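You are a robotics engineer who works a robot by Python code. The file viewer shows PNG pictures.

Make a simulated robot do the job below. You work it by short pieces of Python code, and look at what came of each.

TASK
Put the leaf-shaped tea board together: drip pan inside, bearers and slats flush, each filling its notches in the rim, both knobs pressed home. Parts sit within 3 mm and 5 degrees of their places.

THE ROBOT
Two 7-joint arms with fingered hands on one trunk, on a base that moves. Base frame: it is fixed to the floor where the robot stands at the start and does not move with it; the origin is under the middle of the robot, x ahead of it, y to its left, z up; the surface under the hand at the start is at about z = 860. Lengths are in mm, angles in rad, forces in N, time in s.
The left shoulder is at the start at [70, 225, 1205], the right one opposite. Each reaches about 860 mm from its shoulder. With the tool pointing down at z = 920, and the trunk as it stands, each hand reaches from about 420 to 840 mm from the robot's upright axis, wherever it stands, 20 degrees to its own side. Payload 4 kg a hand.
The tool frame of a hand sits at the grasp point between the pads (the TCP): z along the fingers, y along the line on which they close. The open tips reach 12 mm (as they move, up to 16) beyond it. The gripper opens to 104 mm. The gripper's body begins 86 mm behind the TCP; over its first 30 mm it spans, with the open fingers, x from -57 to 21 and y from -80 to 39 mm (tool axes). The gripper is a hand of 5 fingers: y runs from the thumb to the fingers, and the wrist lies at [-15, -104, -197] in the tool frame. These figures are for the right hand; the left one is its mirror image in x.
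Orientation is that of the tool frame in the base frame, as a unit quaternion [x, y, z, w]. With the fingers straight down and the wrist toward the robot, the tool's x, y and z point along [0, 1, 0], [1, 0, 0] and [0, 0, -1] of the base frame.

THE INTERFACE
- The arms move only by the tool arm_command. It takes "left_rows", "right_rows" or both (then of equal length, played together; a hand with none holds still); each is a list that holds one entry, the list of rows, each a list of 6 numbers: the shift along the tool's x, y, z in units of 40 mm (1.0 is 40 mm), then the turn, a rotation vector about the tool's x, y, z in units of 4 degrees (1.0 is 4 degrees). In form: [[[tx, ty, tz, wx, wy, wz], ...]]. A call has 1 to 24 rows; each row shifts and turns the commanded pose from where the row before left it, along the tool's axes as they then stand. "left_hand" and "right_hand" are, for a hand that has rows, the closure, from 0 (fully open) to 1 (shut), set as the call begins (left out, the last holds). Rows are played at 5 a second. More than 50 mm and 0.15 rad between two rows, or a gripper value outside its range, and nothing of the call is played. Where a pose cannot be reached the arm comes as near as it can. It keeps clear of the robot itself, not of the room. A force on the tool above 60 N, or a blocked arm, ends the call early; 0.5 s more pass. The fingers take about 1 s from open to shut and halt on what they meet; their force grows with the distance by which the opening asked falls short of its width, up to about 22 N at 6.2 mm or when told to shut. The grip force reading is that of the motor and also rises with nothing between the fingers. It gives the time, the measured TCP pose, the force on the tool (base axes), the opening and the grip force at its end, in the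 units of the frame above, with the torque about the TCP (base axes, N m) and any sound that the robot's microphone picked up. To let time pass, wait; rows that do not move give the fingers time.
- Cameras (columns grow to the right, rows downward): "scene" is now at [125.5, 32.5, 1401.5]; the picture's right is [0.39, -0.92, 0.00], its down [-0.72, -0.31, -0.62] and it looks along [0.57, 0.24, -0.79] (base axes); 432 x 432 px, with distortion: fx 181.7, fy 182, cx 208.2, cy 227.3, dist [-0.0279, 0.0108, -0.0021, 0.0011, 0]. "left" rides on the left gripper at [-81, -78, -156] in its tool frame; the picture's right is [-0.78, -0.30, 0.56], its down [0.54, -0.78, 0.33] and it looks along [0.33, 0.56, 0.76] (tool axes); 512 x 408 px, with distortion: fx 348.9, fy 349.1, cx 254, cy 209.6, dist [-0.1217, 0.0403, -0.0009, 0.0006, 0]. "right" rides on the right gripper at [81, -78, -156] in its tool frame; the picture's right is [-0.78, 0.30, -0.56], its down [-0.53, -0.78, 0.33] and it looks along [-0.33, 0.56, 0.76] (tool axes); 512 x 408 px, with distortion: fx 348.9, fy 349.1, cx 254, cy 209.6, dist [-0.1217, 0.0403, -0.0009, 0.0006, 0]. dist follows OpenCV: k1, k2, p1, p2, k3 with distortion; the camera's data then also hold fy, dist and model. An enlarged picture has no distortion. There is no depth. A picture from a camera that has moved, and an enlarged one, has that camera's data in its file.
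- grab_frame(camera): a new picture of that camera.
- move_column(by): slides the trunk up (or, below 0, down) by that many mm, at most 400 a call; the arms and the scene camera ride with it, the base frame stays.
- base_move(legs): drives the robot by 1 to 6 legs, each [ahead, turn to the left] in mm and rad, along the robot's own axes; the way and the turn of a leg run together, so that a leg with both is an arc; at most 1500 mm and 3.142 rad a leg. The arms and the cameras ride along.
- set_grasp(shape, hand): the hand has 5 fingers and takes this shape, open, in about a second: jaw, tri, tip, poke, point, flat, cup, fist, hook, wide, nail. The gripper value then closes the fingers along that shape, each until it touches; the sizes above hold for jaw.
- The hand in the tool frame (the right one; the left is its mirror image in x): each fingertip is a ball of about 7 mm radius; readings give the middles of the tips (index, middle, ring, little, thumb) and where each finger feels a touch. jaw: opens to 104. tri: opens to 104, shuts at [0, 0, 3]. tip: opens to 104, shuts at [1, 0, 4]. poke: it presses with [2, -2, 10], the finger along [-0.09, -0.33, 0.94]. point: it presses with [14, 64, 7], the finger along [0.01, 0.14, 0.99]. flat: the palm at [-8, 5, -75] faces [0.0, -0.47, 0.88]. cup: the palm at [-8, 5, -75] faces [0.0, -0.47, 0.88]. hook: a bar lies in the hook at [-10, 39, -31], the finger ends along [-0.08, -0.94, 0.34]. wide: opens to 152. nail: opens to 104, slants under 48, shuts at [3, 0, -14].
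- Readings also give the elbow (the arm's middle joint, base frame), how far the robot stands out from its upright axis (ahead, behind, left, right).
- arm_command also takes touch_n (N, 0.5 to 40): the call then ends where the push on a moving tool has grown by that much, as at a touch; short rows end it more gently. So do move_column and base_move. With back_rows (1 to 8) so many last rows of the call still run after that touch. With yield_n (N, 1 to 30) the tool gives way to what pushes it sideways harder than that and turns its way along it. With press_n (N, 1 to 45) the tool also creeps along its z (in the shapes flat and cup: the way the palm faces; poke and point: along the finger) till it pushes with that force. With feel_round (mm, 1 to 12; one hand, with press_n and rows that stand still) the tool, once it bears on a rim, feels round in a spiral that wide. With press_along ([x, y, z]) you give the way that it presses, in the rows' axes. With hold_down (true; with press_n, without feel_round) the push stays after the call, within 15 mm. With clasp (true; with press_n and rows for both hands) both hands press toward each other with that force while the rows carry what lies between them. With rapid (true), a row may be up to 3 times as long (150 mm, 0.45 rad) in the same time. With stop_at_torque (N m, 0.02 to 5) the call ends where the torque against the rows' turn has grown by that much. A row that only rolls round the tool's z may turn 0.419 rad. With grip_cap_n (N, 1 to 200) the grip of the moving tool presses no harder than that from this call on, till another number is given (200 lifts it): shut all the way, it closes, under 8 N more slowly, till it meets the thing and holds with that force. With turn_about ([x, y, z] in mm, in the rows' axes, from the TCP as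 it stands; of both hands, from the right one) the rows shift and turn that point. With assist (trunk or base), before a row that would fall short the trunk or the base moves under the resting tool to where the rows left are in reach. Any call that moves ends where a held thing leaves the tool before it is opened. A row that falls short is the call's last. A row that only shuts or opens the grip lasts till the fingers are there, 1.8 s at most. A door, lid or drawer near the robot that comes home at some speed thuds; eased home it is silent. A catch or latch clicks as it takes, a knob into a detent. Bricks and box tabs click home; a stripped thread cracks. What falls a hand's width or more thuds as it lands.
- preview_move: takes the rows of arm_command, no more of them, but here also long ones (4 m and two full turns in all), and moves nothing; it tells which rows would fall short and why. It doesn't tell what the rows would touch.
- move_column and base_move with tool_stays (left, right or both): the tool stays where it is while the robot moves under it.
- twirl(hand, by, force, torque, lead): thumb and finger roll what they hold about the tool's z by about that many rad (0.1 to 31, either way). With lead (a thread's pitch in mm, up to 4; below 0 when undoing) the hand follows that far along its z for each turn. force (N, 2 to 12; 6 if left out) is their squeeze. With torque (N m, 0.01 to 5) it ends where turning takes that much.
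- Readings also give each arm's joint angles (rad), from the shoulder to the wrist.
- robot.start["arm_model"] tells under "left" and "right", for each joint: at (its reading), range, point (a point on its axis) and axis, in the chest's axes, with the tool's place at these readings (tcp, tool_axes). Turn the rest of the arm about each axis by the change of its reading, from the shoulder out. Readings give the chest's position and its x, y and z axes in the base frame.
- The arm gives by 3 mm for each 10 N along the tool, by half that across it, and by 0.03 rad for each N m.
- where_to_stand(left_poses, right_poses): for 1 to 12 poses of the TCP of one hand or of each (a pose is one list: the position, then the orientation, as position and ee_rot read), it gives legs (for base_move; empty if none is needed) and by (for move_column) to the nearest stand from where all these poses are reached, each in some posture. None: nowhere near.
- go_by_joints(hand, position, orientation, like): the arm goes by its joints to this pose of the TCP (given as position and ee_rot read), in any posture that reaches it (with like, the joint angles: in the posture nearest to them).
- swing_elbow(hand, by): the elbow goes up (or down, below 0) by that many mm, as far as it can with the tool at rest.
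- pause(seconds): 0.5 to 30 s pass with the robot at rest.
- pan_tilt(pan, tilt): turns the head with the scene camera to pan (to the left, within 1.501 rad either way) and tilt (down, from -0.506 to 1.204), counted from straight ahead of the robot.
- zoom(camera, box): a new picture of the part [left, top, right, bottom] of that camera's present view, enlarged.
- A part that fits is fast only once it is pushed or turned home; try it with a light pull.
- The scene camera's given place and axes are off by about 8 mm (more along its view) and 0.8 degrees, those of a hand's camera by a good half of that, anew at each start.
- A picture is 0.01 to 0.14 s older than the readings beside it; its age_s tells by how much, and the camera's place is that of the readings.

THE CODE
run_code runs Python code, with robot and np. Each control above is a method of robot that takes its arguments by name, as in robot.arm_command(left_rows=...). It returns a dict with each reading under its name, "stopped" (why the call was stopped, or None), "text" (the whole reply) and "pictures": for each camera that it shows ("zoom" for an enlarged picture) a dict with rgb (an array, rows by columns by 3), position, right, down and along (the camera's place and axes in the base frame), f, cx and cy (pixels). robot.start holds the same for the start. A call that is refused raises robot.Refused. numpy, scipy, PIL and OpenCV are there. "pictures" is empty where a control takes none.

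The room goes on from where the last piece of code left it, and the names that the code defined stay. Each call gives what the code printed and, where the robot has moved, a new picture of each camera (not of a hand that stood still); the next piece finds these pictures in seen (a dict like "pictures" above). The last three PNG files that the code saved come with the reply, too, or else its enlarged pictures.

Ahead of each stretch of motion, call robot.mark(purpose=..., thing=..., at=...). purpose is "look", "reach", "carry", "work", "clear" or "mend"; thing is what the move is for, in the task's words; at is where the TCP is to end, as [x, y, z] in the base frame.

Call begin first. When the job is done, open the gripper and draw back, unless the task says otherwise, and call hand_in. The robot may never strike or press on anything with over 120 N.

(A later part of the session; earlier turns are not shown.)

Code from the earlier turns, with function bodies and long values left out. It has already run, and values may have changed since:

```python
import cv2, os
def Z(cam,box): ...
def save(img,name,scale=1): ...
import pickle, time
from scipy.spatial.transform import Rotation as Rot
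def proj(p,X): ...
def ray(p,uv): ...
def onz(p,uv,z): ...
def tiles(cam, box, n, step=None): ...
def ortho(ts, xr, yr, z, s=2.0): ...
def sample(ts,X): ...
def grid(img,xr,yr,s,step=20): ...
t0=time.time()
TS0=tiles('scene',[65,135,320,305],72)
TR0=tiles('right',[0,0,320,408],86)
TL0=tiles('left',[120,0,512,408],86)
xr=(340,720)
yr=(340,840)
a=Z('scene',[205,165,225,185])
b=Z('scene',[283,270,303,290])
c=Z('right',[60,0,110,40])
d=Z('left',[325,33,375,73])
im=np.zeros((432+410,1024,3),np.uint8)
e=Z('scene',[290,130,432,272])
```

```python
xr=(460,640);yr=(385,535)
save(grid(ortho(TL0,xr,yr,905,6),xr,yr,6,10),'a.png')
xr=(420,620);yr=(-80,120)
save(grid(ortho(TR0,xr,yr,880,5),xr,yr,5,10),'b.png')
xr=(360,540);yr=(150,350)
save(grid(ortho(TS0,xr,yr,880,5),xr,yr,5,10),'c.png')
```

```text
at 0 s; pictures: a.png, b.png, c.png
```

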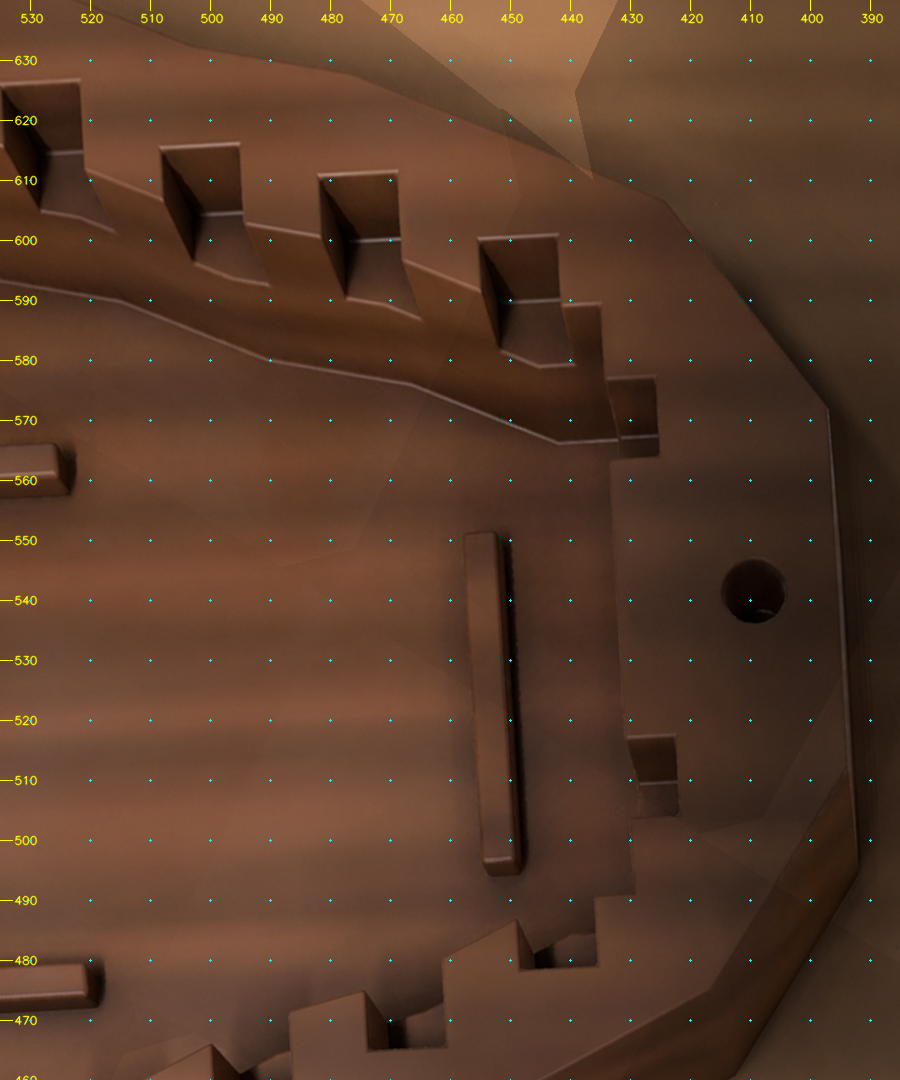

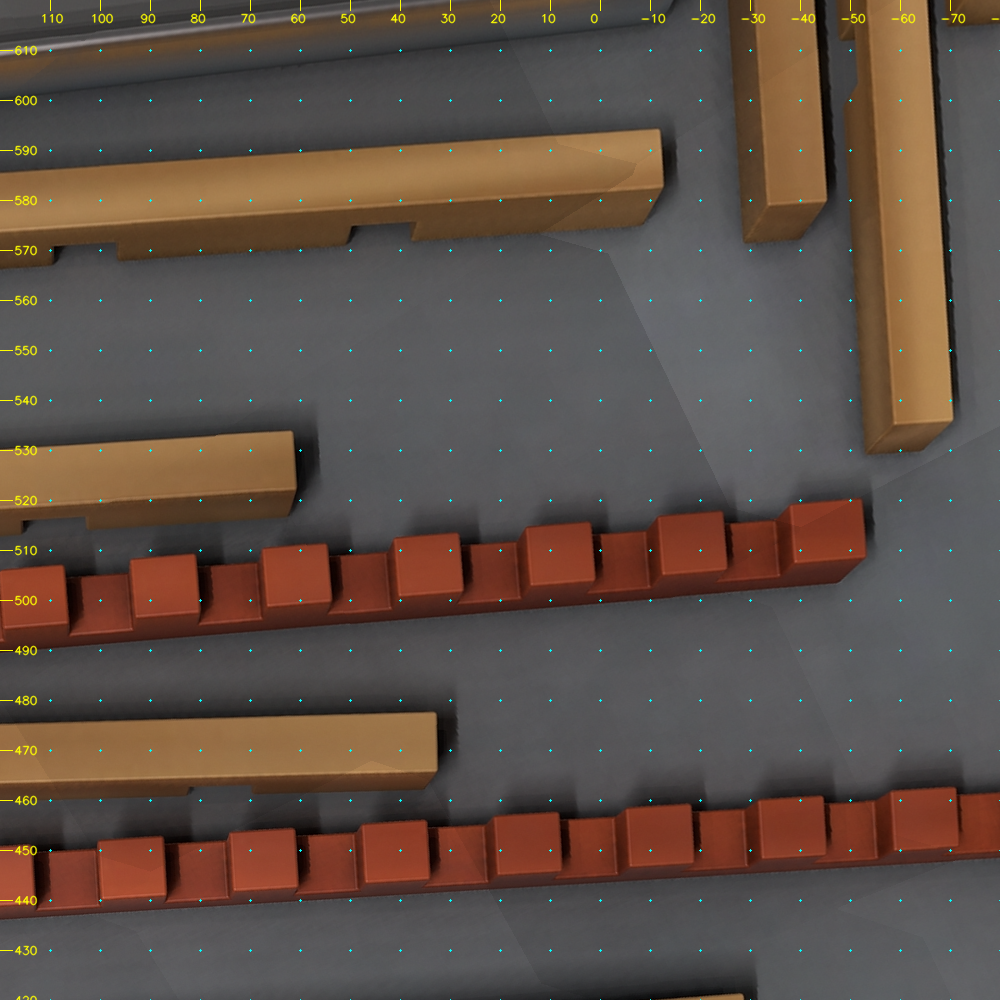

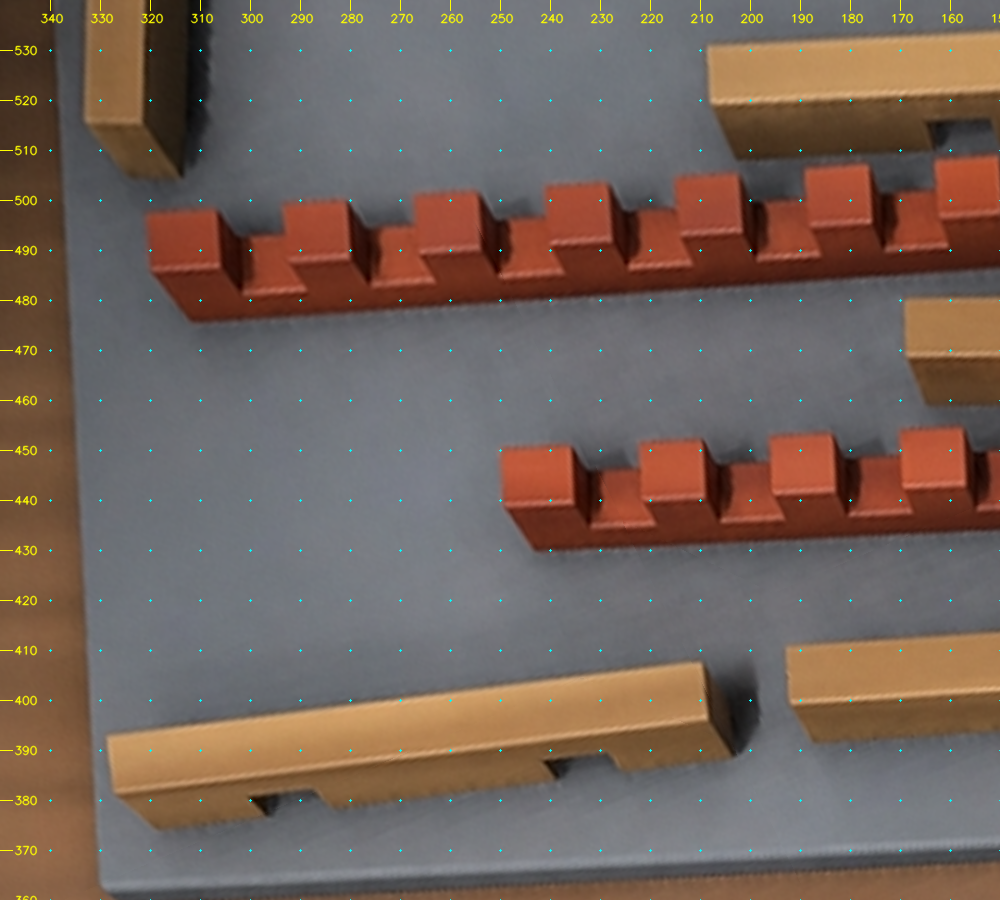

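```python
lib=r'''
from scipy.optimize import least_squares
from scipy.ndimage import gaussian_filter1d
def mkview(name,cam,ts):
    p=ts[0]; R=np.stack([p['right'],p['down'],p['along']],1); U,_,Vt=np.linalg.svd(R); R=U@Vt
    return dict(name=name,cam=cam,pos=np.array(p['position'],float),R=R,ts=ts,meas=[])
def vpose(V,P):
    c=V['cam']; w=np.array([P[c+'.w%d'%i] for i in range(3)]); t=np.array([P[c+'.t%d'%i] for i in range(3)])
    n=V['name']
    if n+'.w0' in P:
        w=w+np.array([P[n+'.w%d'%i] for i in range(3)]); t=t+np.array([P[n+'.t%d'%i] for i in range(3)])
    return V['pos']+V['R']@t, V['R']@Rot.from_rotvec(w).as_matrix()
def cor(V,P):
    pos,R=vpose(V,P)
    return [dict(p,position=pos,right=R[:,0],down=R[:,1],along=R[:,2]) for p in V['ts']]
def Rz(a): c,s=np.cos(a),np.sin(a); return np.array([[c,-s,0],[s,c,0],[0,0,1.]])
EX,EY,EZ=np.eye(3)
def box_edges(x0,x1,y0,y1,z0,z1,bottom=False,vertical=True):
    E=[]
    for y,n in ((y0,-EY),(y1,EY)):
        E.append(([x0,y,z1],[x1,y,z1],EZ,n))
        if bottom: E.append(([x0,y,z0],[x1,y,z0],n,n))
    for x,n in ((x0,-EX),(x1,EX)):
        E.append(([x,y0,z1],[x,y1,z1],EZ,n))
        if bottom: E.append(([x,y0,z0],[x,y1,z0],n,n))
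    if vertical:
        for x,n in ((x0,-EX),(x1,EX)):
            for y,m in ((y0,-EY),(y1,EY)): E.append(([x,y,z0],[x,y,z1],n,m))
    return E
def slat_local(L,W,H):
    # origin: middle of the top face, x along
    E=box_edges(-L/2,L/2,-W/2,W/2,-H,0)
    for y,n in ((-W/2,-EY),(W/2,EY)):
        for a,b in ((-L/2,-38),(-22,22),(38,L/2)): E.append(([a,y,-H],[b,y,-H],n,n))
    for x,n in ((-L/2,-EX),(L/2,EX)): E.append(([x,-W/2,-H],[x,W/2,-H],n,n))
    return E
def bearer_local(L,W,H,pitch,nw):
    E=[]
    xs=[-L/2]+[v for k in range(14) for v in ((k-6.5)*pitch-nw/2,(k-6.5)*pitch+nw/2)]+[L/2]
    for k in range(15): E+=box_edges(xs[2*k],xs[2*k+1],-W/2,W/2,-H,0,vertical=False)
    for y,n in ((-W/2,-EY),(W/2,EY)): E.append(([-L/2,y,-H],[L/2,y,-H],n,n))
    for x,n in ((-L/2,-EX),(L/2,EX)):
        E.append(([x,-W/2,-H],[x,W/2,-H],n,n))
        for y,m in ((-W/2,-EY),(W/2,EY)): E.append(([x,y,-H],[x,y,0],n,m))
    return E
LEN=[132,168,204,228,252,276,264,240,216,192,180,156,144,120][::-1]  # from -Y end to +Y end
def board_local(P):
    E=[];p=P['pitch'];h=P['nw']/2
    for k in range(14):
        y=(k-6.5)*p; e=(LEN[k]+P['cl'])/2*P['lsc']
        for s in (-1,1):
            E.append(([s*e,y-h,0],[s*e,y+h,0],EZ,EZ))
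            for t in (-1,1): E.append(([s*e,y+t*h,0],[s*(e-8),y+t*h,0],EZ,EZ))
    for s in (-1,1):
        y=s*P['bnl']/2
        for t in (-1,1):
            x=t*P['bsp']/2
            E.append(([x-h,y,0],[x+h,y,0],EZ,EZ))
            for u in (-1,1): E.append(([x+u*h,y,0],[x+u*h,y-s*7.5,0],EZ,EZ))
        for k in range(12):
            a0,a1=(k-.3)*np.pi/6,(k+.3)*np.pi/6; r=P['hr']/np.cos(.3*np.pi/6)*0.996; yc=s*P['hy']
            E.append(([r*np.cos(a0),yc+r*np.sin(a0),0],[r*np.cos(a1),yc+r*np.sin(a1),0],EZ,EZ))
    return E
_cache={}
def arr(E): return np.array([[np.asarray(v,float) for v in e] for e in E])
def local_edges(kind,name,P):
    if kind=='slat': key=(kind,P[name+'.L'],P['W'],P['H']); f=lambda:slat_local(*key[1:])
    elif kind=='bearer': key=(kind,P['BL'],P['W'],P['BH'],P['pitch'],P['nw']); f=lambda:bearer_local(*key[1:])
    elif kind=='board': key=(kind,)+tuple(P[k] for k in ('pitch','nw','cl','lsc','bnl','bsp','hr','hy')); f=lambda:board_local(P)
    if key not in _cache:
        if len(_cache)>3000: _cache.clear()
        _cache[key]=arr(f())
    return _cache[key]
KIND={}
def opose(name,P):
    # name may carry a suffix after '@' for another pose of the same part
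    base=name.split('@')[0]; kind=KIND[base]
    if name+'.z' in P: z=P[name+'.z']
    else: z=P['matz']+(P['H'] if kind=='slat' else P['BH'])
    R=Rz(P[name+'.a'])
    if name+'.p' in P: R=R@Rot.from_euler('YX',[P[name+'.p'],P[name+'.r']]).as_matrix()
    return np.array([P[name+'.x'],P[name+'.y'],z]),R
def wedges(name,P):
    base=name.split('@')[0]
    E=local_edges(KIND[base],base,P); o,R=opose(name,P)
    W=E@R.T; W[:,:2]+=o
    return W
def obox(name,P):
    base=name.split('@')[0]; k=KIND[base]; o,R=opose(name,P)
    if k=='slat': return o,R,np.array([-P[base+'.L']/2,-P['W']/2,-P['H']]),np.array([P[base+'.L']/2,P['W']/2,0])
    if k=='bearer': return o,R,np.array([-P['BL']/2,-P['W']/2,-P['BH']]),np.array([P['BL']/2,P['W']/2,0])
def hits(X,C,box,grow=0.8):
    o,R,lo,hi=box; a=(X-o)@R; d=(C-X)@R
    with np.errstate(divide='ignore',invalid='ignore'):
        t0=(lo-grow-a)/d;t1=(hi+grow-a)/d
    tn=np.minimum(t0,t1).max(-1);tf=np.maximum(t0,t1).min(-1)
    return (tf>np.maximum(tn,0))&(tn<1)
def prep(p):
    if 'lg' not in p: p['lg']=np.log(p['rgb'].astype(np.float32)+12)
    return p['lg']
def measure(V,P,names,r=1.5,piece=12,occl=(),thr=0.05,replace=True,maxn=8):
    pos,R=vpose(V,P)
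    for p in V['ts']: prep(p)
    ts=cor(V,P)
    if replace: V['meas']=[m for m in V['meas'] if m['name'] not in names]
    boxes={n:obox(n,P) for n in set(names)|set(occl) if KIND[n.split('@')[0]]!='board'}
    fs=np.array([[p['f'],p['cx'],p['cy'],p['rgb'].shape[1],p['rgb'].shape[0]] for p in ts])
    for name in names:
        W=wedges(name,P); I=[];D=[];S=[]
        for i,(A,B,n1,n2) in enumerate(W):
            v=pos-(A+B)/2; v/=np.linalg.norm(v)
            f1,f2=v@n1,v@n2
            if max(f1,f2)<0.1: continue
            L=np.linalg.norm(B-A); t=(B-A)/L
            nn=np.cross(t,v)
            if np.linalg.norm(nn)<0.35: continue
            mg=min(1.0,L*0.15); k=int(min(maxn,max(1,round(L/piece))))
            for j in range(k):
                c=mg+(L-2*mg)*(j+.5)/k; hl=min(piece,(L-2*mg)/k)/2
                M=A+t*c
                if any(n!=name and hits(np.array([M-t*hl,M,M+t*hl]),pos,b).any() for n,b in boxes.items()): continue
                v=pos-M; v/=np.linalg.norm(v); nn=np.cross(t,v); nn/=np.linalg.norm(nn)
                q=(M-pos)@R
                if q[2]<20: continue
                u=fs[:,0]*q[0]/q[2]+fs[:,1];w=fs[:,0]*q[1]/q[2]+fs[:,2]
                mm=np.minimum(np.minimum(u,fs[:,3]-1-u),np.minimum(w,fs[:,4]-1-w))*q[2]/fs[:,0]
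                ok=mm>r+1
                if not ok.any(): continue
                b=np.argmax(np.where(ok,np.minimum(mm,hl+r+3)*1e4+fs[:,0]+mm,-1)); p=ts[b]; hl=min(hl,mm[b]-r*0.5)
                ds=np.arange(-r-0.8,r+0.801,0.1); ss=np.linspace(-hl,hl,15)
                X=M+ss[:,None,None]*t+ds[None,:,None]*nn
                uv,_=proj(p,X)
                im=cv2.remap(p['lg'],uv[...,0].astype(np.float32),uv[...,1].astype(np.float32),cv2.INTER_LINEAR,borderMode=cv2.BORDER_REPLICATE)
                pr=im.mean(0)
                if V.get('mask') is not None and V['mask'](M,p,im): continue
                g=np.linalg.norm(gaussian_filter1d(pr,2.5,axis=0,order=1,mode='nearest'),axis=1)*10
                sc=g*np.exp(-0.5*(ds/(r*0.7))**2)
                pk=np.where((g[1:-1]>=g[:-2])&(g[1:-1]>g[2:])&(np.abs(ds[1:-1])<=r))[0]+1
                if len(pk)==0: continue
                m=pk[np.argmax(sc[pk])]
                if g[m]<thr: continue
                d=ds[m]+0.1*0.5*(g[m-1]-g[m+1])/(g[m-1]-2*g[m]+g[m+1]-1e-12)
                q=(M+d*nn-pos)@R
                I.append(i);D.append(q/np.linalg.norm(q));S.append(c/L)
        if I: V['meas'].append(dict(name=name,I=np.array(I),D=np.array(D),S=np.array(S)))
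def resid(V,P,m,pose=None,W=None):
    pos,R=pose or vpose(V,P)
    if W is None: W=wedges(m['name'],P)
    A=W[m['I'],0];B=W[m['I'],1]; d=m['D']@R.T
    n=np.cross(B-A,d); n/=np.linalg.norm(n,axis=1,keepdims=True)
    return ((A-pos)*n).sum(1)
def solve(views,P,free,prior,sig=0.25,only=None,extra=None,verbose=False):
    free=list(free); x0=np.array([P[k] for k in free])
    sc=np.array([0.003 if (k.split('.')[-1][0] in 'wapr' and '.' in k) or k=='lsc' else 1. for k in free])
    pk=[i for i,k in enumerate(free) if k in prior]; pm=np.array([prior[free[i]][0] for i in pk]); ps=np.array([prior[free[i]][1] for i in pk])
    def parts(x):
        Q=dict(P); Q.update(zip(free,x)); Wc={}; out=[]
        for V in views:
            pose=vpose(V,Q)
            for m in V['meas']:
                if only is not None and m['name'] not in only: continue
                if m['name'] not in Wc: Wc[m['name']]=wedges(m['name'],Q)
                out.append(resid(V,Q,m,pose,Wc[m['name']]))
        e=np.concatenate(out) if out else np.zeros(0)
        pr=(x[pk]-pm)/ps if pk else np.zeros(0)
        if extra: pr=np.concatenate([pr,extra(Q)])
        return e,pr
    x=x0.copy()
    for outer in range(3):
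        e,pr=parts(x); r0=np.concatenate([e,pr])
        J=np.stack([(np.concatenate(parts(x+np.eye(len(x))[i]*sc[i]*1e-3))-r0)/1e-3 for i in range(len(x))],1)
        dx=np.zeros(len(x))
        for it in range(25):
            rr=r0+J@dx; s=max(sig,sig*6*0.7**it) if outer==0 else sig
            w=np.concatenate([1/(1+(rr[:len(e)]/s)**2)/ (2*s)**2,np.ones(len(pr))])
            Hh=J.T@(J*w[:,None])+1e-8*np.eye(len(x))
            dx=-np.linalg.solve(Hh,J.T@(w*r0))
        x=x+dx*sc
        if np.abs(dx).max()<0.3: break
    P.update(zip(free,map(float,x))); e,pr=parts(x)
    sd=dict(zip(free,np.sqrt(np.diag(np.linalg.inv(Hh)))*sc))
    if verbose: print('n',len(e),'med|e| %.3f'%np.median(np.abs(e)),'inl %.2f'%np.mean(np.abs(e)<0.4))
    return sd
def overlay(V,P,names,xr,yr,z,s,step=20,dots=True):
    ts=cor(V,P); img=ortho(ts,xr,yr,z,s); pos,R=vpose(V,P)
    def px(X):
        X=pos+(X-pos)*((z-pos[2])/(X[...,2]-pos[2]))[...,None]
        return np.stack([(yr[1]-X[...,1])*s,(xr[1]-X[...,0])*s],-1)
    ov=img.copy()
    for n in names:
        for A,B,n1,n2 in wedges(n,P):
            v=pos-A
            if max(v@n1,v@n2)<0: continue
            a,b=px(np.array([A,B]))
            cv2.line(ov,tuple((a*16).astype(int).tolist()),tuple((b*16).astype(int).tolist()),(0,255,0),1,cv2.LINE_AA,4)
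    img=cv2.addWeighted(img,0.45,ov,0.55,0)
    return grid(img,xr,yr,s,step) if step else img
'''
open('lib1.py','w').write(lib); exec(lib)
P={}
PR={}
for c,(st,sw) in dict(scene=(8,0.012),left=(4,0.007),right=(4,0.007)).items():
    for i in range(3):
        P[c+'.w%d'%i]=0.;P[c+'.t%d'%i]=0.;PR[c+'.w%d'%i]=(0,sw);PR[c+'.t%d'%i]=(0,st)
P.update(dict(W=12.,H=18.,BH=18.,BL=380.,pitch=26.,nw=13.,cl=1.,lsc=1.,bnl=381.,bsp=60.,hr=5.2,hy=204.,matz=862.))
# slats, ends read in the scene mosaic at z=880 (x,y)
ends=dict(A=((829.5,226),(843,-26)),B=((782,227),(799,-49)),C=((743,183),(749.5,52)),D=((717.5,221.5),(731.5,-18.5)),
 E=((581.5,-47),(762,-38)),F=((538,-71.5),(755,-60.5)),G=((625.5,-88.5),(829.5,-78.5)),H=((652,-114.5),(844.5,-106.5)),
 I=((516,327.5),(780.5,321.5)),J=((583,147.5),(591.5,-20.5)),K=((525.5,208.5),(532.5,52.5)),L=((474.5,169),(476,25)),M=((405,192.5),(420,-35)),N=((387,328),(402,209)),
 b1=((492,320.5),(516.5,-59.5)),b2=((444.5,249.5),(463,-131)))
for n,(a,b) in ends.items():
    a=np.array(a);b=np.array(b);KIND[n]='bearer' if n[0]=='b' else 'slat'
    P[n+'.x'],P[n+'.y']=(a+b)/2; P[n+'.a']=np.arctan2(b[1]-a[1],b[0]-a[0]); L=np.linalg.norm(b-a)
    if n[0]!='b': P[n+'.L']=float(round(L/12)*12)
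    print(n,round(L,1),P.get(n+'.L'),end='; ')
KIND['board']='board'
P.update({'board.x':536.5,'board.y':603.2,'board.z':905.,'board.a':np.arctan2(545.5-528,807-399.5)})
VS0=mkview('s0','scene',TS0);VL0=mkview('l0','left',TL0);VR0=mkview('r0','right',TR0)
names=list(ends)
save(overlay(VS0,P,names,(360,860),(-140,350),880,2.2),'a.png')
save(overlay(VS0,P,['board'],(370,700),(370,840),905,2.4),'b.png')
```

```text
A 252.4 252.0; B 276.5 276.0; C 131.2 132.0; D 240.4 240.0; E 180.7 180.0; F 217.3 216.0; G 204.2 204.0; H 192.7 192.0; I 264.6 264.0; J 168.2 168.0; K 156.2 156.0; L 144.0 144.0; M 228.0 228.0; N 119.9 120.0; b1 380.8 None; b2 380.9 None;
at 0 s; pictures: a.png, b.png
```

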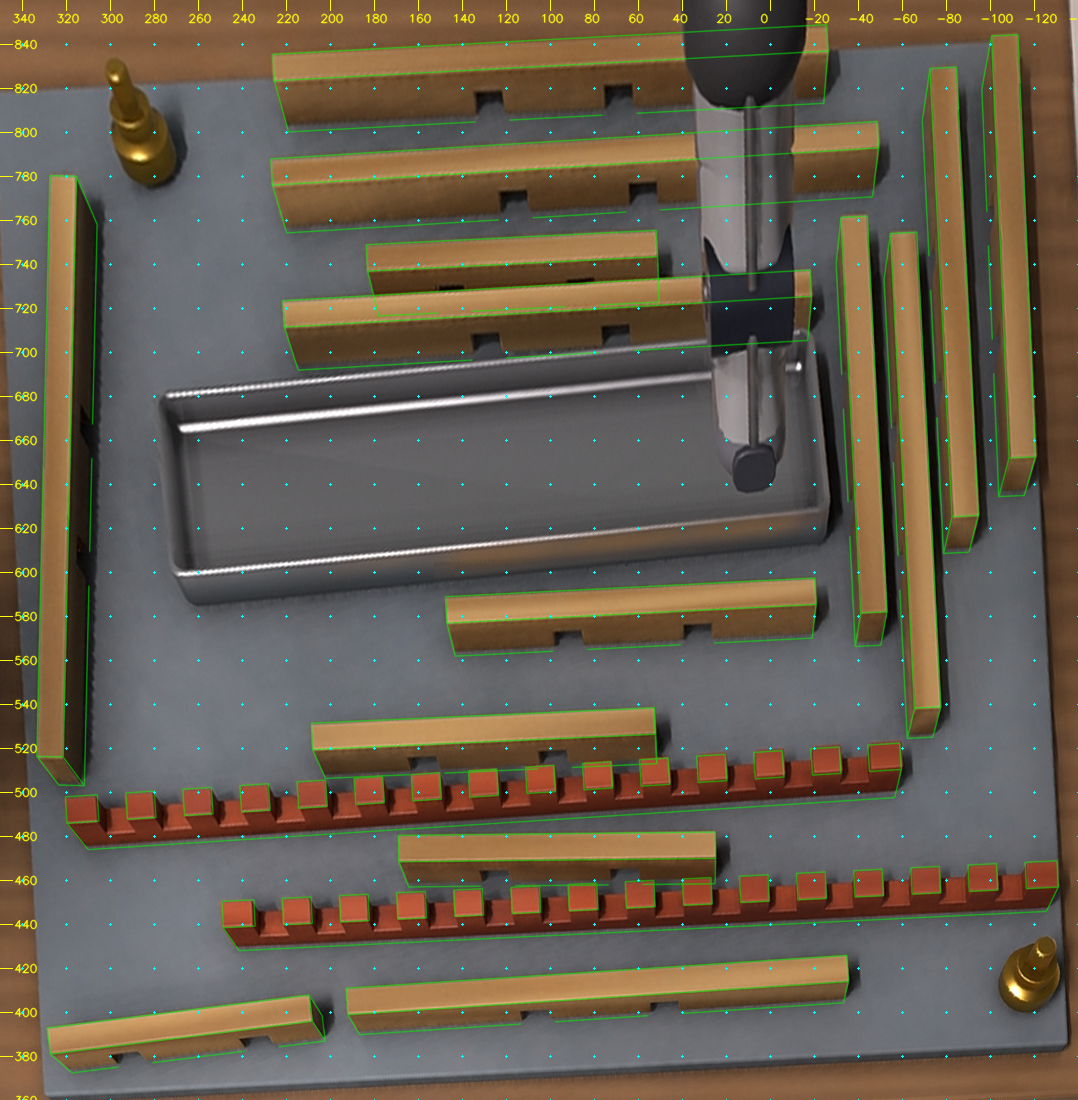

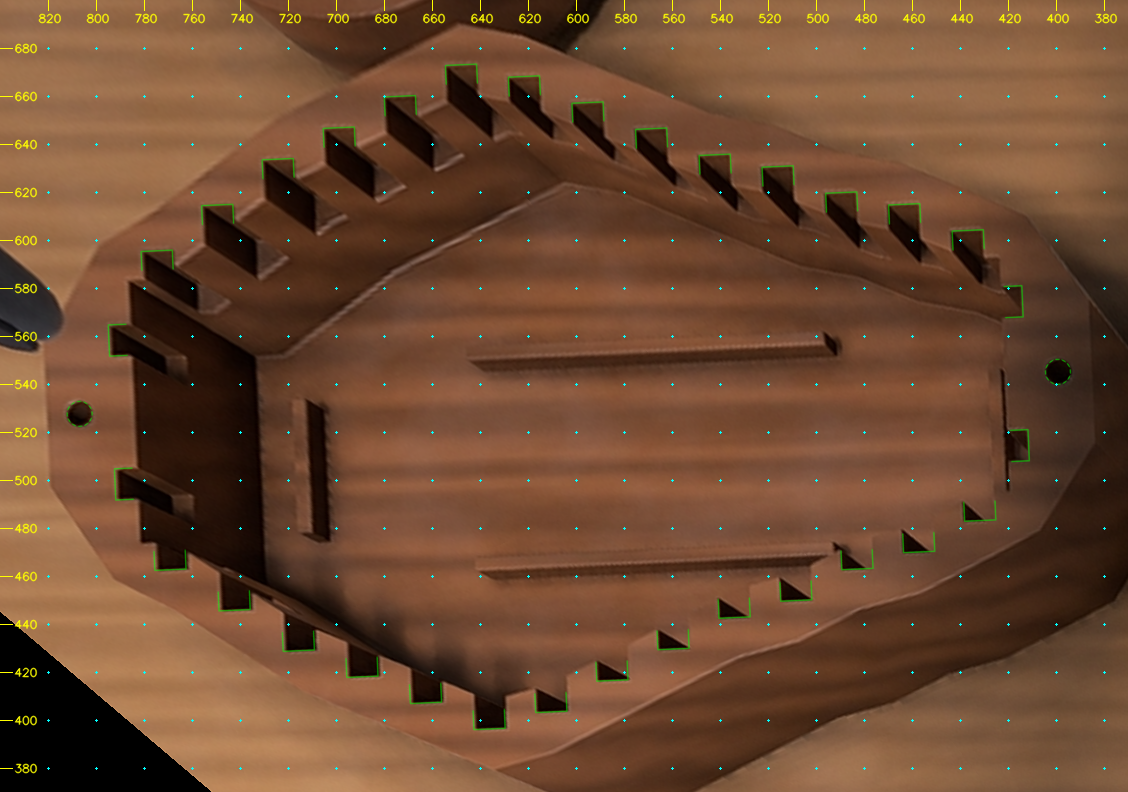

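```python
def opt(name,loc,P):
    o,R=opose(name,P); return o+R@np.array(loc,float)
def ptres(V,P,pairs):
    pos,R=vpose(V,P); out=[]
    for name,loc,Xo in pairs:
        d=(np.array(Xo)-V['pos'])@V['R']; d=R@d; d/=np.linalg.norm(d)
        v=opt(name,loc,P)-pos; out.append(v-d*(v@d))
    return np.concatenate(out)
fr=lambda c,r:(800-r/2.4,360-c/2.4,870)
pairsR=[('K',(-78,6,0),fr(334,655)),('K',(78,6,0),fr(719,630)),('D',(-120,6,0),fr(296,180)),('D',(120,6,0),fr(890,133)),('M',(114,6,0),fr(940,906)),('F',(-108,-6,0),fr(1043,625)),('I',(132,-6,0),fr(62,43))]
fl=lambda c,r:(720-r/2.4,840-c/2.4,905)
pairsL=[('board',(0,-204,0),fl(1033,428)),('board',(0,204,0),fl(47,482)),('board',(138.5,45.5,0),fl(414,128)),('board',(-138.5,45.5,0),fl(452,795)),('board',(60.5,-175.5,0),fl(955,286))]
camk=lambda c:[c+'.%s%d'%(a,i) for a in 'wt' for i in range(3)]
P['H']=P['BH']=16.;P['matz']=864.
solve([],P,camk('right')+camk('left'),PR,extra=lambda Q:np.concatenate([ptres(VR0,Q,pairsR),ptres(VL0,Q,pairsL)])/0.5)
print(np.round(ptres(VR0,P,pairsR),1),np.round(ptres(VL0,P,pairsL),1))
slats=list('ABCDEFGHIJKLMN')
views=[VS0,VL0,VR0]
freeo=[n+'.'+k for n in names for k in 'xya']+['board.x','board.y','board.z','board.a','matz']
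dims=['W','H','BH','BL','nw','cl','lsc','bnl','bsp','hr','hy']
PR['matz']=(864,5)
for r in (2.0,1.2,0.8):
    measure(VS0,P,names+['board'],r=r)
    measure(VR0,P,names,r=r)
    measure(VL0,P,['board','I','A','B','C','D','b1','N'],r=r,occl=names)
    sd=solve(views,P,freeo+dims+camk('scene')+camk('left')+camk('right'),PR,verbose=True)
print({k:(round(P[k],3),round(sd[k],3)) for k in dims+['matz','board.x','board.y','board.z','board.a']})
for c in ('scene','left','right'): print(c,[round(P[k],4) for k in camk(c)])
for V in views: print(V['name'],[(m['name'],len(m['I']),round(float(np.median(np.abs(resid(V,P,m)))),2)) for m in V['meas']])
save(overlay(VR0,P,names,(360,860),(-140,350),P['matz']+P['H'],2.2),'a.png')
save(overlay(VL0,P,['board'],(370,700),(370,840),P['board.z'],2.4),'b.png')
```

```text
[ 0.5 -0.1  0.1 -0.2 -0.3 -0.1  0.2  0.   0.2 -0.3  0.4 -0.4 -0.2 -0.1
  0.   0.1  0.   0.   0.  -0.1 -0. ] [ 0.   0.   0.   0.  -0.2 -0.2 -0.1  0.3  0.2  0.2  0.2  0.2 -0.2 -0.4
 -0.2]
n 1412 med|e| 0.077 inl 0.92
n 1413 med|e| 0.071 inl 0.95
n 1399 med|e| 0.070 inl 0.97
{'W': (11.82, np.float64(0.05)), 'H': (15.297, np.float64(0.08)), 'BH': (15.296, np.float64(0.208)), 'BL': (379.943, np.float64(0.433)), 'nw': (13.003, np.float64(0.087)), 'cl': (1.716, np.float64(0.793)), 'lsc': (0.997, np.float64(0.004)), 'bnl': (380.477, np.float64(0.639)), 'bsp': (59.878, np.float64(0.379)), 'hr': (5.117, np.float64(0.102)), 'hy': (204.728, np.float64(0.196)), 'matz': (866.873, np.float64(2.371)), 'board.x': (528.184, np.float64(3.214)), 'board.y': (613.89, np.float64(2.84)), 'board.z': (905.162, np.float64(2.391)), 'board.a': (0.053, np.float64(0.004))}
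scene [-0.0001, -0.0071, -0.0078, -6.0148, -0.0645, -1.0806]
left [0.0012, 0.0055, -0.0001, -1.86, 1.9957, -1.1732]
right [0.0022, -0.007, 0.0062, 1.5305, 1.0994, 5.0033]
s0 [('A', 34, 0.08), ('B', 35, 0.07), ('C', 18, 0.12), ('D', 36, 0.16), ('E', 34, 0.09), ('F', 38, 0.06), ('G', 36, 0.06), ('H', 36, 0.05), ('I', 42, 0.07), ('J', 32, 0.05), ('K', 22, 0.05), ('L', 25, 0.07), ('M', 36, 0.08), ('N', 30, 0.04), ('b1', 70, 0.09), ('b2', 70, 0.1), ('board', 118, 0.12)]
l0 [('board', 104, 0.09), ('I', 7, 0.13), ('A', 13, 0.08), ('B', 15, 0.08), ('C', 9, 0.06), ('D', 22, 0.07), ('b1', 14, 0.25), ('N', 4, 0.37)]
r0 [('A', 38, 0.08), ('B', 40, 0.04), ('C', 18, 0.04), ('D', 38, 0.04), ('E', 34, 0.04), ('F', 38, 0.04), ('G', 35, 0.04), ('H', 33, 0.11), ('I', 19, 0.04), ('J', 32, 0.06), ('K', 30, 0.06), ('L', 28, 0.05), ('M', 13, 0.03), ('b1', 48, 0.08), ('b2', 55, 0.08)]
at 0 s; pictures: a.png, b.png
```

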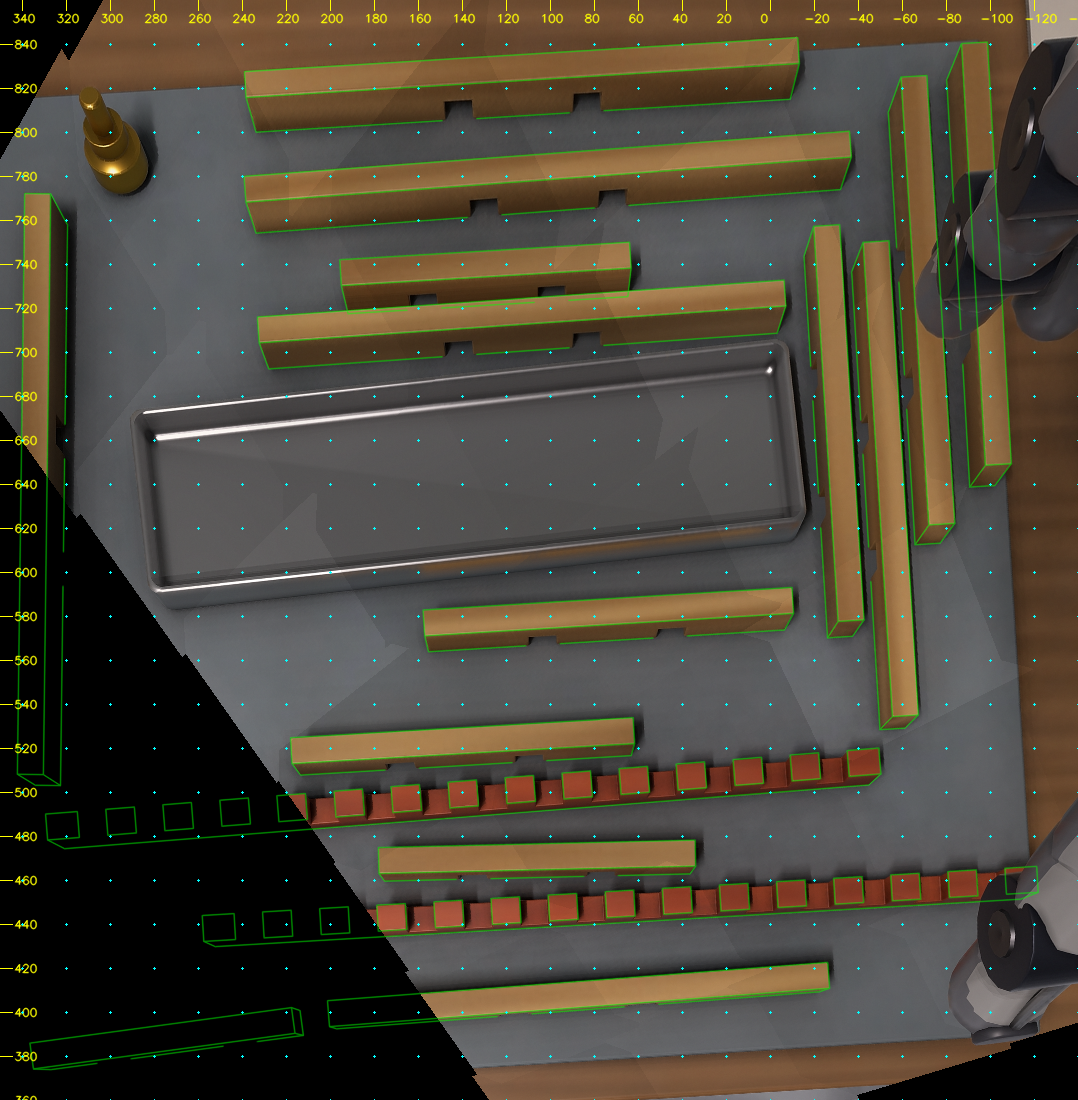

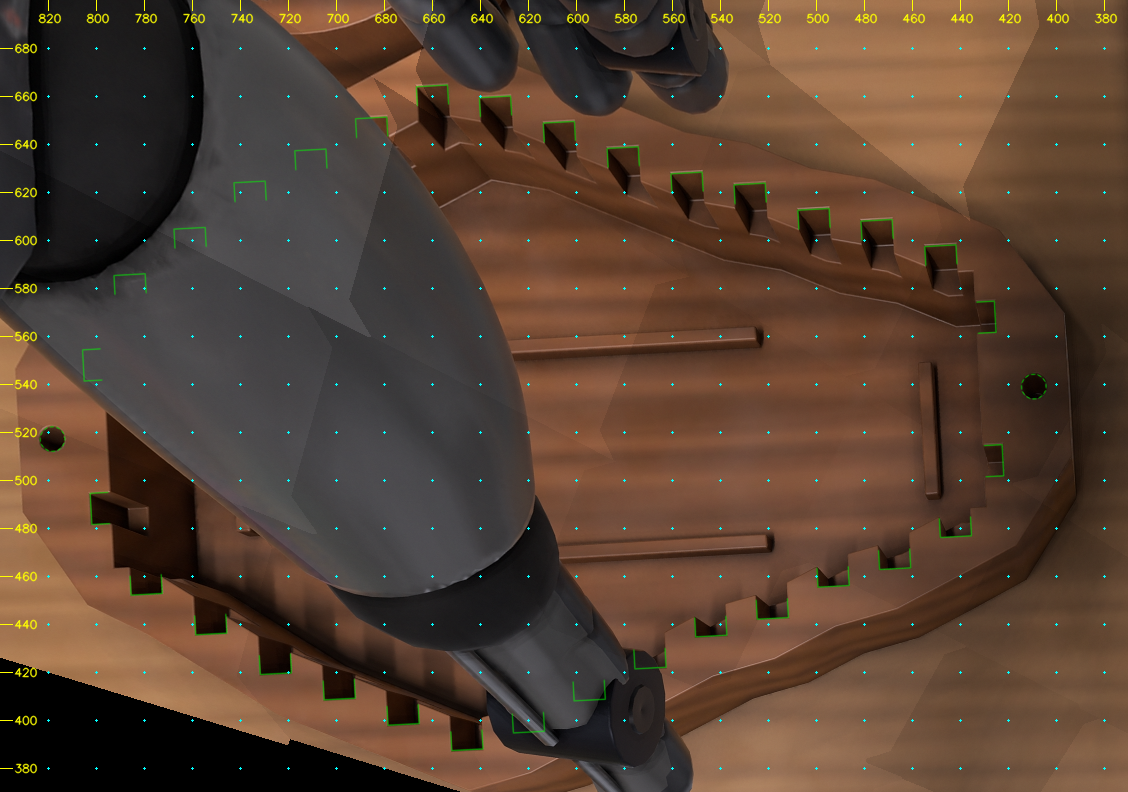

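```python
def crops(items,size,s,step=10):
    out=[]
    for V,(x,y,z) in items:
        xr=(x-size/2,x+size/2);yr=(y-size/2,y+size/2)
        out.append(grid(ortho(cor(V,P),xr,yr,z,s),xr,yr,s,step) if step else ortho(cor(V,P),xr,yr,z,s))
    h=min(o.shape[0] for o in out);w=min(o.shape[1] for o in out)
    return np.concatenate([o[:h,:w] for o in out],1)
zt=882
save(np.concatenate([crops([(V,(670,275,zt)) for V in (VS0,VR0,VL0)],50,8),crops([(V,(595,270,zt)) for V in (VS0,VR0,VL0)],50,8),crops([(VR0,(695,0,zt)),(VR0,(620,-5,zt)),(VS0,(620,-5,zt))],50,8)],0),'a.png')
# board-frame mosaics
def bortho(V,ur,vr,dz,s,name='board'):
    o,R=opose(name,P)
    xs=np.arange(ur[1],ur[0],-1/s); ys=np.arange(vr[1],vr[0],-1/s)
    X=np.stack(list(np.meshgrid(xs,ys,indexing='ij'))+[np.full((len(xs),len(ys)),float(dz))],-1)
    return sample(cor(V,P),X@R.T+o)
ur=(-70,70);vr=(-180,180)
save(np.concatenate([grid(bortho(V,ur,vr,-34,3.2),ur,vr,3.2) for V in (VS0,VL0)],0),'b.png')
```

```text
at 0 s; pictures: a.png, b.png
```

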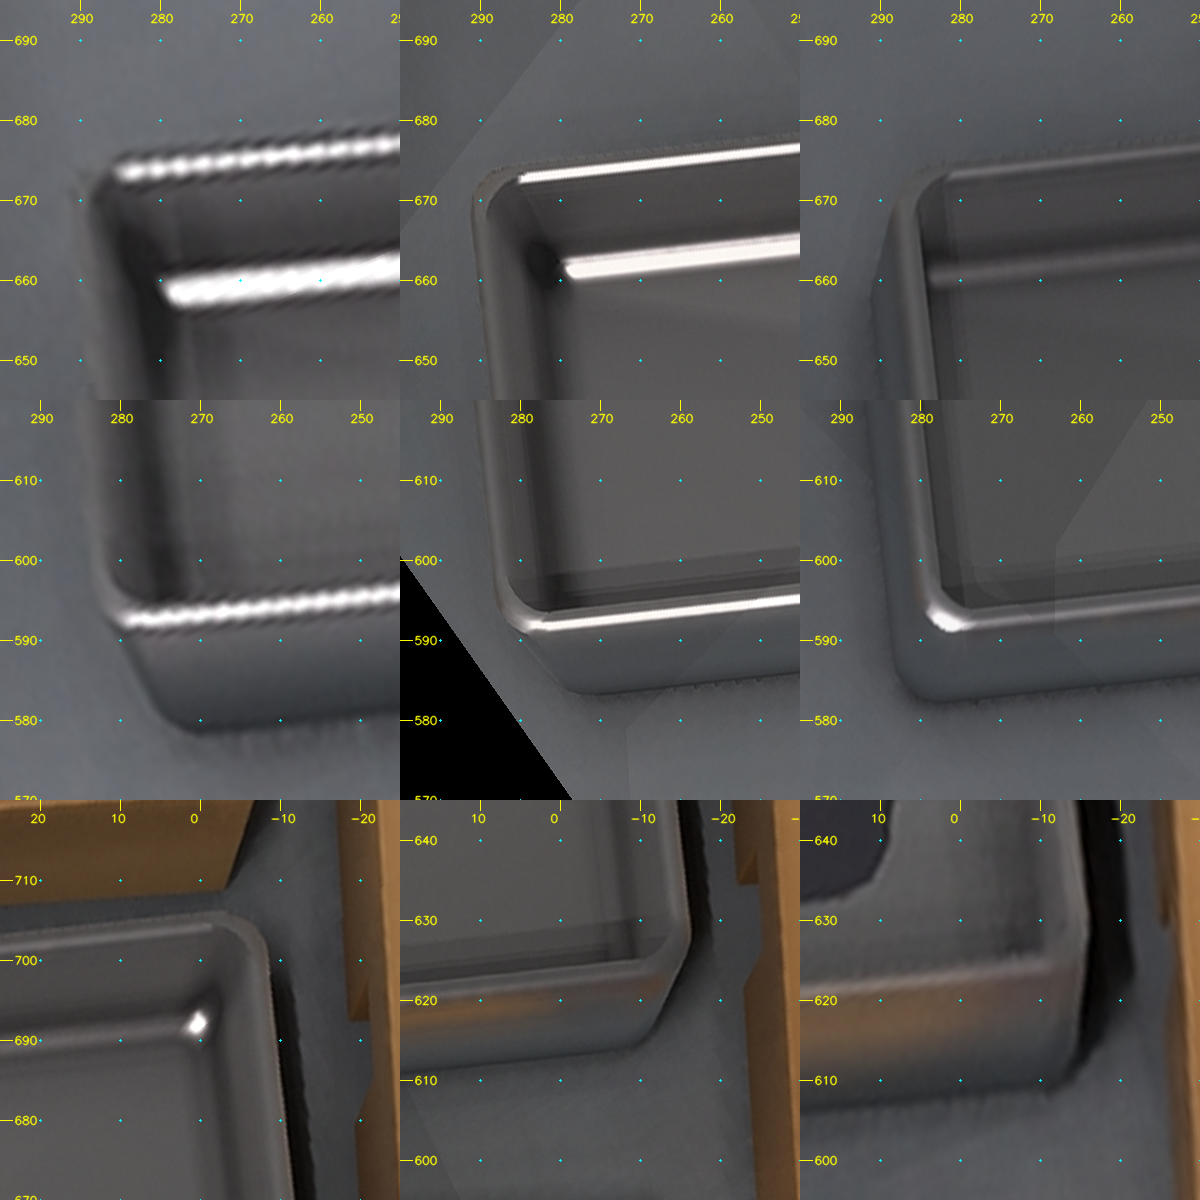

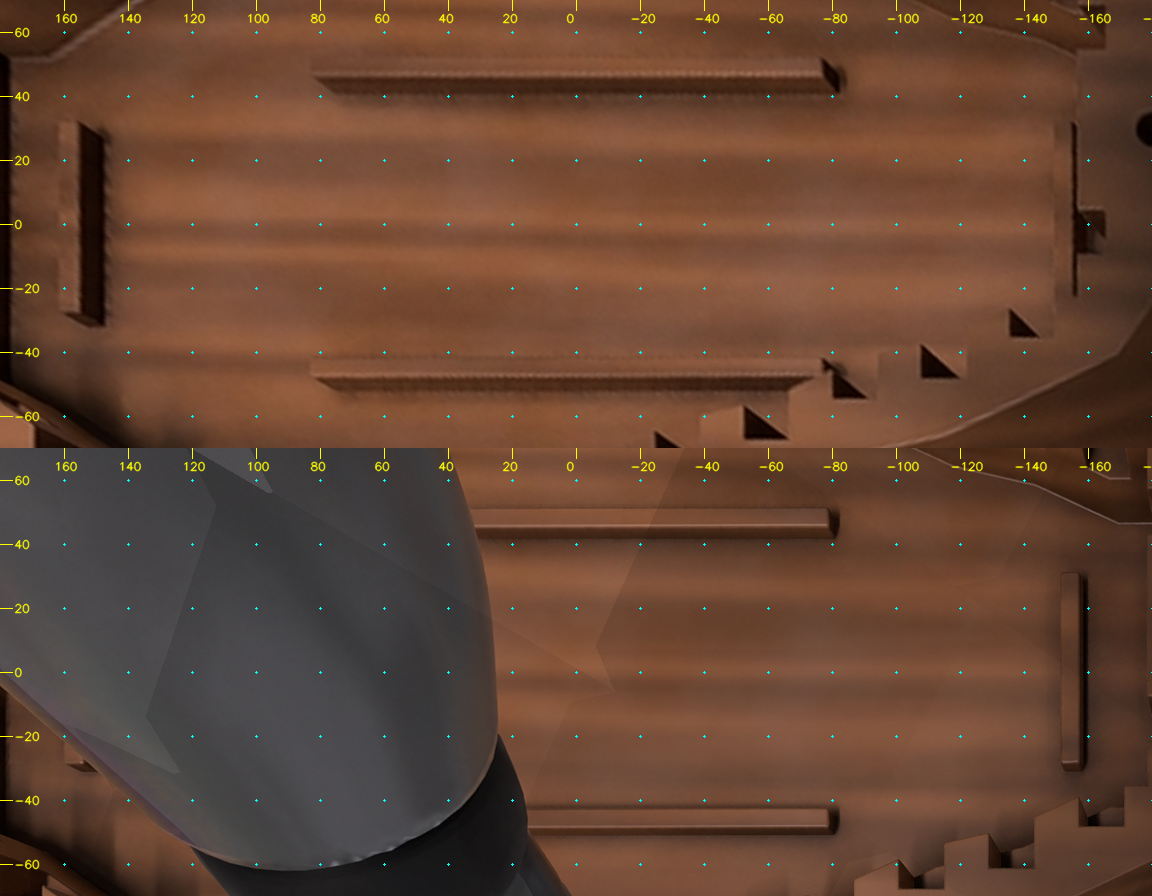

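```python
lib2=r'''
AM=robot.start['arm_model']
def rotm(ax,a):
    K=np.array([[0,-ax[2],ax[1]],[ax[2],0,-ax[0]],[-ax[1],ax[0],0]]); return np.eye(3)+np.sin(a)*K+(1-np.cos(a))*K@K
_am={h:dict(at=np.array(AM[h]['at']),pt=np.array(AM[h]['point']),ax=np.array([np.array(a)/np.linalg.norm(a) for a in AM[h]['axis']]),rg=np.array(AM[h]['range']),tcp=np.array(AM[h]['tcp']),R=np.array(AM[h]['tool_axes']).T) for h in AM}
def fk(h,q):
    m=_am[h];R=np.eye(3);t=np.zeros(3);pts=[];axs=[]
    for i in range(7):
        pts.append(R@m['pt'][i]+t);axs.append(R@m['ax'][i])
        Ri=rotm(m['ax'][i],q[i]-m['at'][i]); t=t+R@(m['pt'][i]-Ri@m['pt'][i]); R=R@Ri
    return R@m['tcp']+t,R@m['R'],np.array(pts),np.array(axs)
def ik(h,p,R,q0,marg=0.03,it=60,center=0.0):
    m=_am[h];q=np.array(q0,float);lo=m['rg'][:,0]+marg;hi=m['rg'][:,1]-marg
    for k in range(it):
        pp,RR,pts,axs=fk(h,q)
        e=np.concatenate([(p-pp)/300,Rot.from_matrix(R@RR.T).as_rotvec()])
        if np.linalg.norm(e)<3e-4 and (center==0 or k>25): break
        J=np.concatenate([np.cross(axs,pp-pts).T/300,axs.T]); act=np.ones(7)
        for _ in range(3):
            Ja=J*act; Jp=Ja.T@np.linalg.inv(Ja@Ja.T+2e-4*np.eye(6)); dq=Jp@e
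            if center:
                s=(q-(lo+hi)/2)/((hi-lo)/2); dq+=(np.diag(act)-Jp@Ja)@(-center*s**5)
            bad=((q<=lo)&(dq<0))|((q>=hi)&(dq>0))
            if not bad.any(): break
            act[bad]=0
        n=np.abs(dq).max()
        if n>0.3:dq*=0.3/n
        q=np.clip(q+dq,lo,hi)
    pp,RR,pts,axs=fk(h,q)
    return q,np.linalg.norm(p-pp)+300*Rot.from_matrix(R@RR.T).magnitude(),pts
def Rdown(a):
    # tool pointing down, tool y (thumb to fingers) at heading a
    y=np.array([np.cos(a),np.sin(a),0]);z=np.array([0,0,-1.]);return np.stack([np.cross(y,z),y,z],1)
def to_chest(p,R,st):
    x,y,hd,z=st;B=Rz(hd);return B.T@(np.array(p,float)-[x,y,z]),B.T@R
'''
open('lib2.py','w').write(lib2); exec(lib2)
for n in names: print(n,np.round([P[n+'.x'],P[n+'.y'],np.degrees(P[n+'.a'])],1),P.get(n+'.L'),end=' | ')
q0=_am['left']['at']
T={}
for n in names:
    a=P[n+'.a']; a=a+np.pi/2 if n not in 'EFGHI' else a-np.pi/2
    T[n]=((P[n+'.x'],P[n+'.y'],880),a)
T['I+']=(T['I'][0],T['I'][1]+np.pi)
T['pan']=((648,137,880),0.1)
for k in (0,6,10,13): T['k%d'%k]=(opt('board',(0,(k-6.5)*26,10),P),P['board.a']+np.pi/2)
for k in (0,13): T['k%d-'%k]=(opt('board',(0,(k-6.5)*26,10),P),P['board.a']-np.pi/2)
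T['bn']=(opt('board',(-30,0,0),P),P['board.a']);T['bf']=(opt('board',(30,0,0),P),P['board.a'])
T['h1']=(opt('board',(0,205,20),P),1.0)
def check(st):
    s=''
    for n,(p,a) in T.items():
        pp,R=to_chest(p,Rdown(a),st); best=None
        for qs in (q0,[0.6,0.5,0.3,1.3,1.0,-1.0,0.],[1.2,0.6,1.0,1.3,-1.0,1.0,0.]):
            q,e,pts=ik('left',pp,R,qs,center=0.2)
            if best is None or e<best[1]-0.5: best=(q,e)
            if best[1]<1:break
        q,e=best
        s+=f"{n}:{'ok' if e<1 else 'X%d'%e}({q[3]:.1f},{q[5]:.1f}) "
    print(st,s)
print()
for st in [(0,0,0,1205),(0,0,0,1120),(45,0,0,1150),(45,0,-0.2,1150),(45,0,-0.4,1150)]: check(st)
```

```text
A [829.5 113.  -86.5] 252.0 | B [784.4 101.2 -85.7] 276.0 | C [740.2 129.6 -86.5] 132.0 | D [718.6 113.1 -86. ] 240.0 | E [667.9 -31.1   3.5] 180.0 | F [642.6 -54.7   3.5] 216.0 | G [723.7 -71.6   3.6] 204.0 | H [744.9 -98.2   3.2] 192.0 | I [640.2 334.7  -0.7] 264.0 | J [582.2  73.7 -86.5] 168.0 | K [523.5 140.  -86.6] 156.0 | L [470.7 106.1 -88.6] 144.0 | M [408.2  87.2 -85.6] 228.0 | N [388.3 276.4 -82.3] 120.0 | b1 [499.3 139.6 -85.5] None | b2 [449.3  68.3 -86.6] None | 
(0, 0, 0, 1205) A:X42(0.1,-0.8) B:ok(0.4,-1.0) C:ok(1.0,-1.2) D:ok(1.1,-1.3) E:ok(0.3,-1.3) F:ok(0.6,-1.3) G:X79(0.1,-1.2) H:X118(0.1,1.2) I:ok(0.3,-1.6) J:ok(1.7,-1.6) K:ok(2.0,-1.6) L:ok(2.2,-1.7) M:ok(2.3,-1.8) N:ok(2.5,-1.4) b1:ok(2.1,-1.7) b2:ok(2.2,-1.8) I+:ok(1.1,-1.8) pan:ok(1.5,-1.5) k0:ok(1.6,-1.3) k6:ok(1.3,-1.7) k10:ok(0.9,-1.5) k13:ok(0.3,-1.2) k0-:ok(1.0,-1.7) k13-:X211(0.1,-2.0) bn:ok(1.4,-1.1) bf:ok(1.1,-1.1) h1:X3(0.2,-0.9) 
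(0, 0, 0, 1120) A:X27(0.1,-0.9) B:ok(0.6,-1.2) C:ok(1.1,-1.4) D:ok(1.2,-1.4) E:ok(0.6,-1.4) F:ok(0.8,-1.4) G:X66(0.1,-1.3) H:X108(0.1,-1.3) I:ok(0.6,-1.8) J:ok(1.8,-1.8) K:ok(2.1,-1.0) L:ok(2.2,-1.8) M:ok(2.4,-1.8) N:X25(2.5,-1.4) b1:ok(2.2,-1.1) b2:ok(2.2,-1.8) I+:ok(1.2,-1.8) pan:ok(1.6,-1.6) k0:ok(1.6,-1.4) k6:ok(1.3,-1.2) k10:ok(1.0,-1.1) k13:ok(0.5,-1.4) k0-:ok(1.0,-1.8) k13-:X212(0.1,-2.0) bn:ok(1.4,-1.2) bf:ok(1.2,-1.2) h1:ok(0.3,-1.1) 
(45, 0, 0, 1150) A:ok(0.6,-1.1) B:ok(1.0,-1.3) C:ok(1.3,-1.4) D:ok(1.4,-1.5) E:ok(1.0,-1.4) F:ok(1.1,-1.3) G:X18(0.4,1.3) H:X58(0.4,1.3) I:ok(1.0,-1.6) J:ok(1.9,-1.8) K:ok(2.2,-1.8) L:ok(2.4,-1.9) M:X6(2.5,-1.9) N:X66(2.5,-1.2) b1:ok(2.3,-1.9) b2:ok(2.4,-1.9) I+:ok(1.4,-1.8) pan:ok(1.7,-1.7) k0:ok(1.8,-1.4) k6:ok(1.5,-1.2) k10:ok(1.2,-1.6) k13:ok(0.8,-1.5) k0-:ok(1.3,-1.7) k13-:X205(0.3,1.6) bn:ok(1.5,-1.3) bf:ok(1.3,-1.1) h1:ok(0.7,-1.1) 
(45, 0, -0.2, 1150) A:ok(1.0,-1.3) B:ok(1.3,-1.5) C:ok(1.5,-1.5) D:ok(1.6,-1.6) E:ok(1.3,-1.4) F:ok(1.4,-1.4) G:ok(0.8,-1.4) H:ok(0.5,-1.3) I:ok(1.2,-1.6) J:ok(2.1,-1.1) K:ok(2.4,-1.7) L:X9(2.5,-1.7) M:X57(2.5,-2.0) N:X101(2.5,-1.5) b1:ok(2.5,-1.7) b2:X8(2.5,-2.0) I+:ok(1.6,-1.4) pan:ok(1.9,-0.9) k0:ok(1.9,-1.9) k6:ok(1.6,-1.8) k10:ok(1.3,-1.7) k13:ok(0.9,-1.5) k0-:ok(1.4,-1.6) k13-:X163(0.2,1.7) bn:ok(1.6,-1.5) bf:ok(1.4,-1.4) h1:ok(0.8,-1.2) 
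(45, 0, -0.4, 1150) A:ok(1.3,-0.5) B:ok(1.5,-0.7) C:ok(1.7,-0.7) D:ok(1.8,-0.8) E:ok(1.5,-0.5) F:ok(1.6,-0.5) G:ok(1.1,-1.4) H:ok(0.9,-1.4) I:ok(1.3,-1.5) J:ok(2.3,-1.1) K:X12(2.5,-1.5) L:X61(2.5,-1.7) M:X109(2.5,-2.0) N:X114(2.5,-1.5) b1:X39(2.5,-1.6) b2:X61(2.5,-1.9) I+:ok(1.8,-1.9) pan:ok(2.1,-1.5) k0:ok(2.0,-2.0) k6:ok(1.7,-1.9) k10:ok(1.3,-1.7) k13:ok(0.9,-1.5) k0-:ok(1.4,-1.8) k13-:X161(0.1,-1.9) bn:ok(1.5,-1.6) bf:ok(1.4,-1.5) h1:ok(0.7,-1.2)
at 0 s; pictures: none, as the robot has not moved
```

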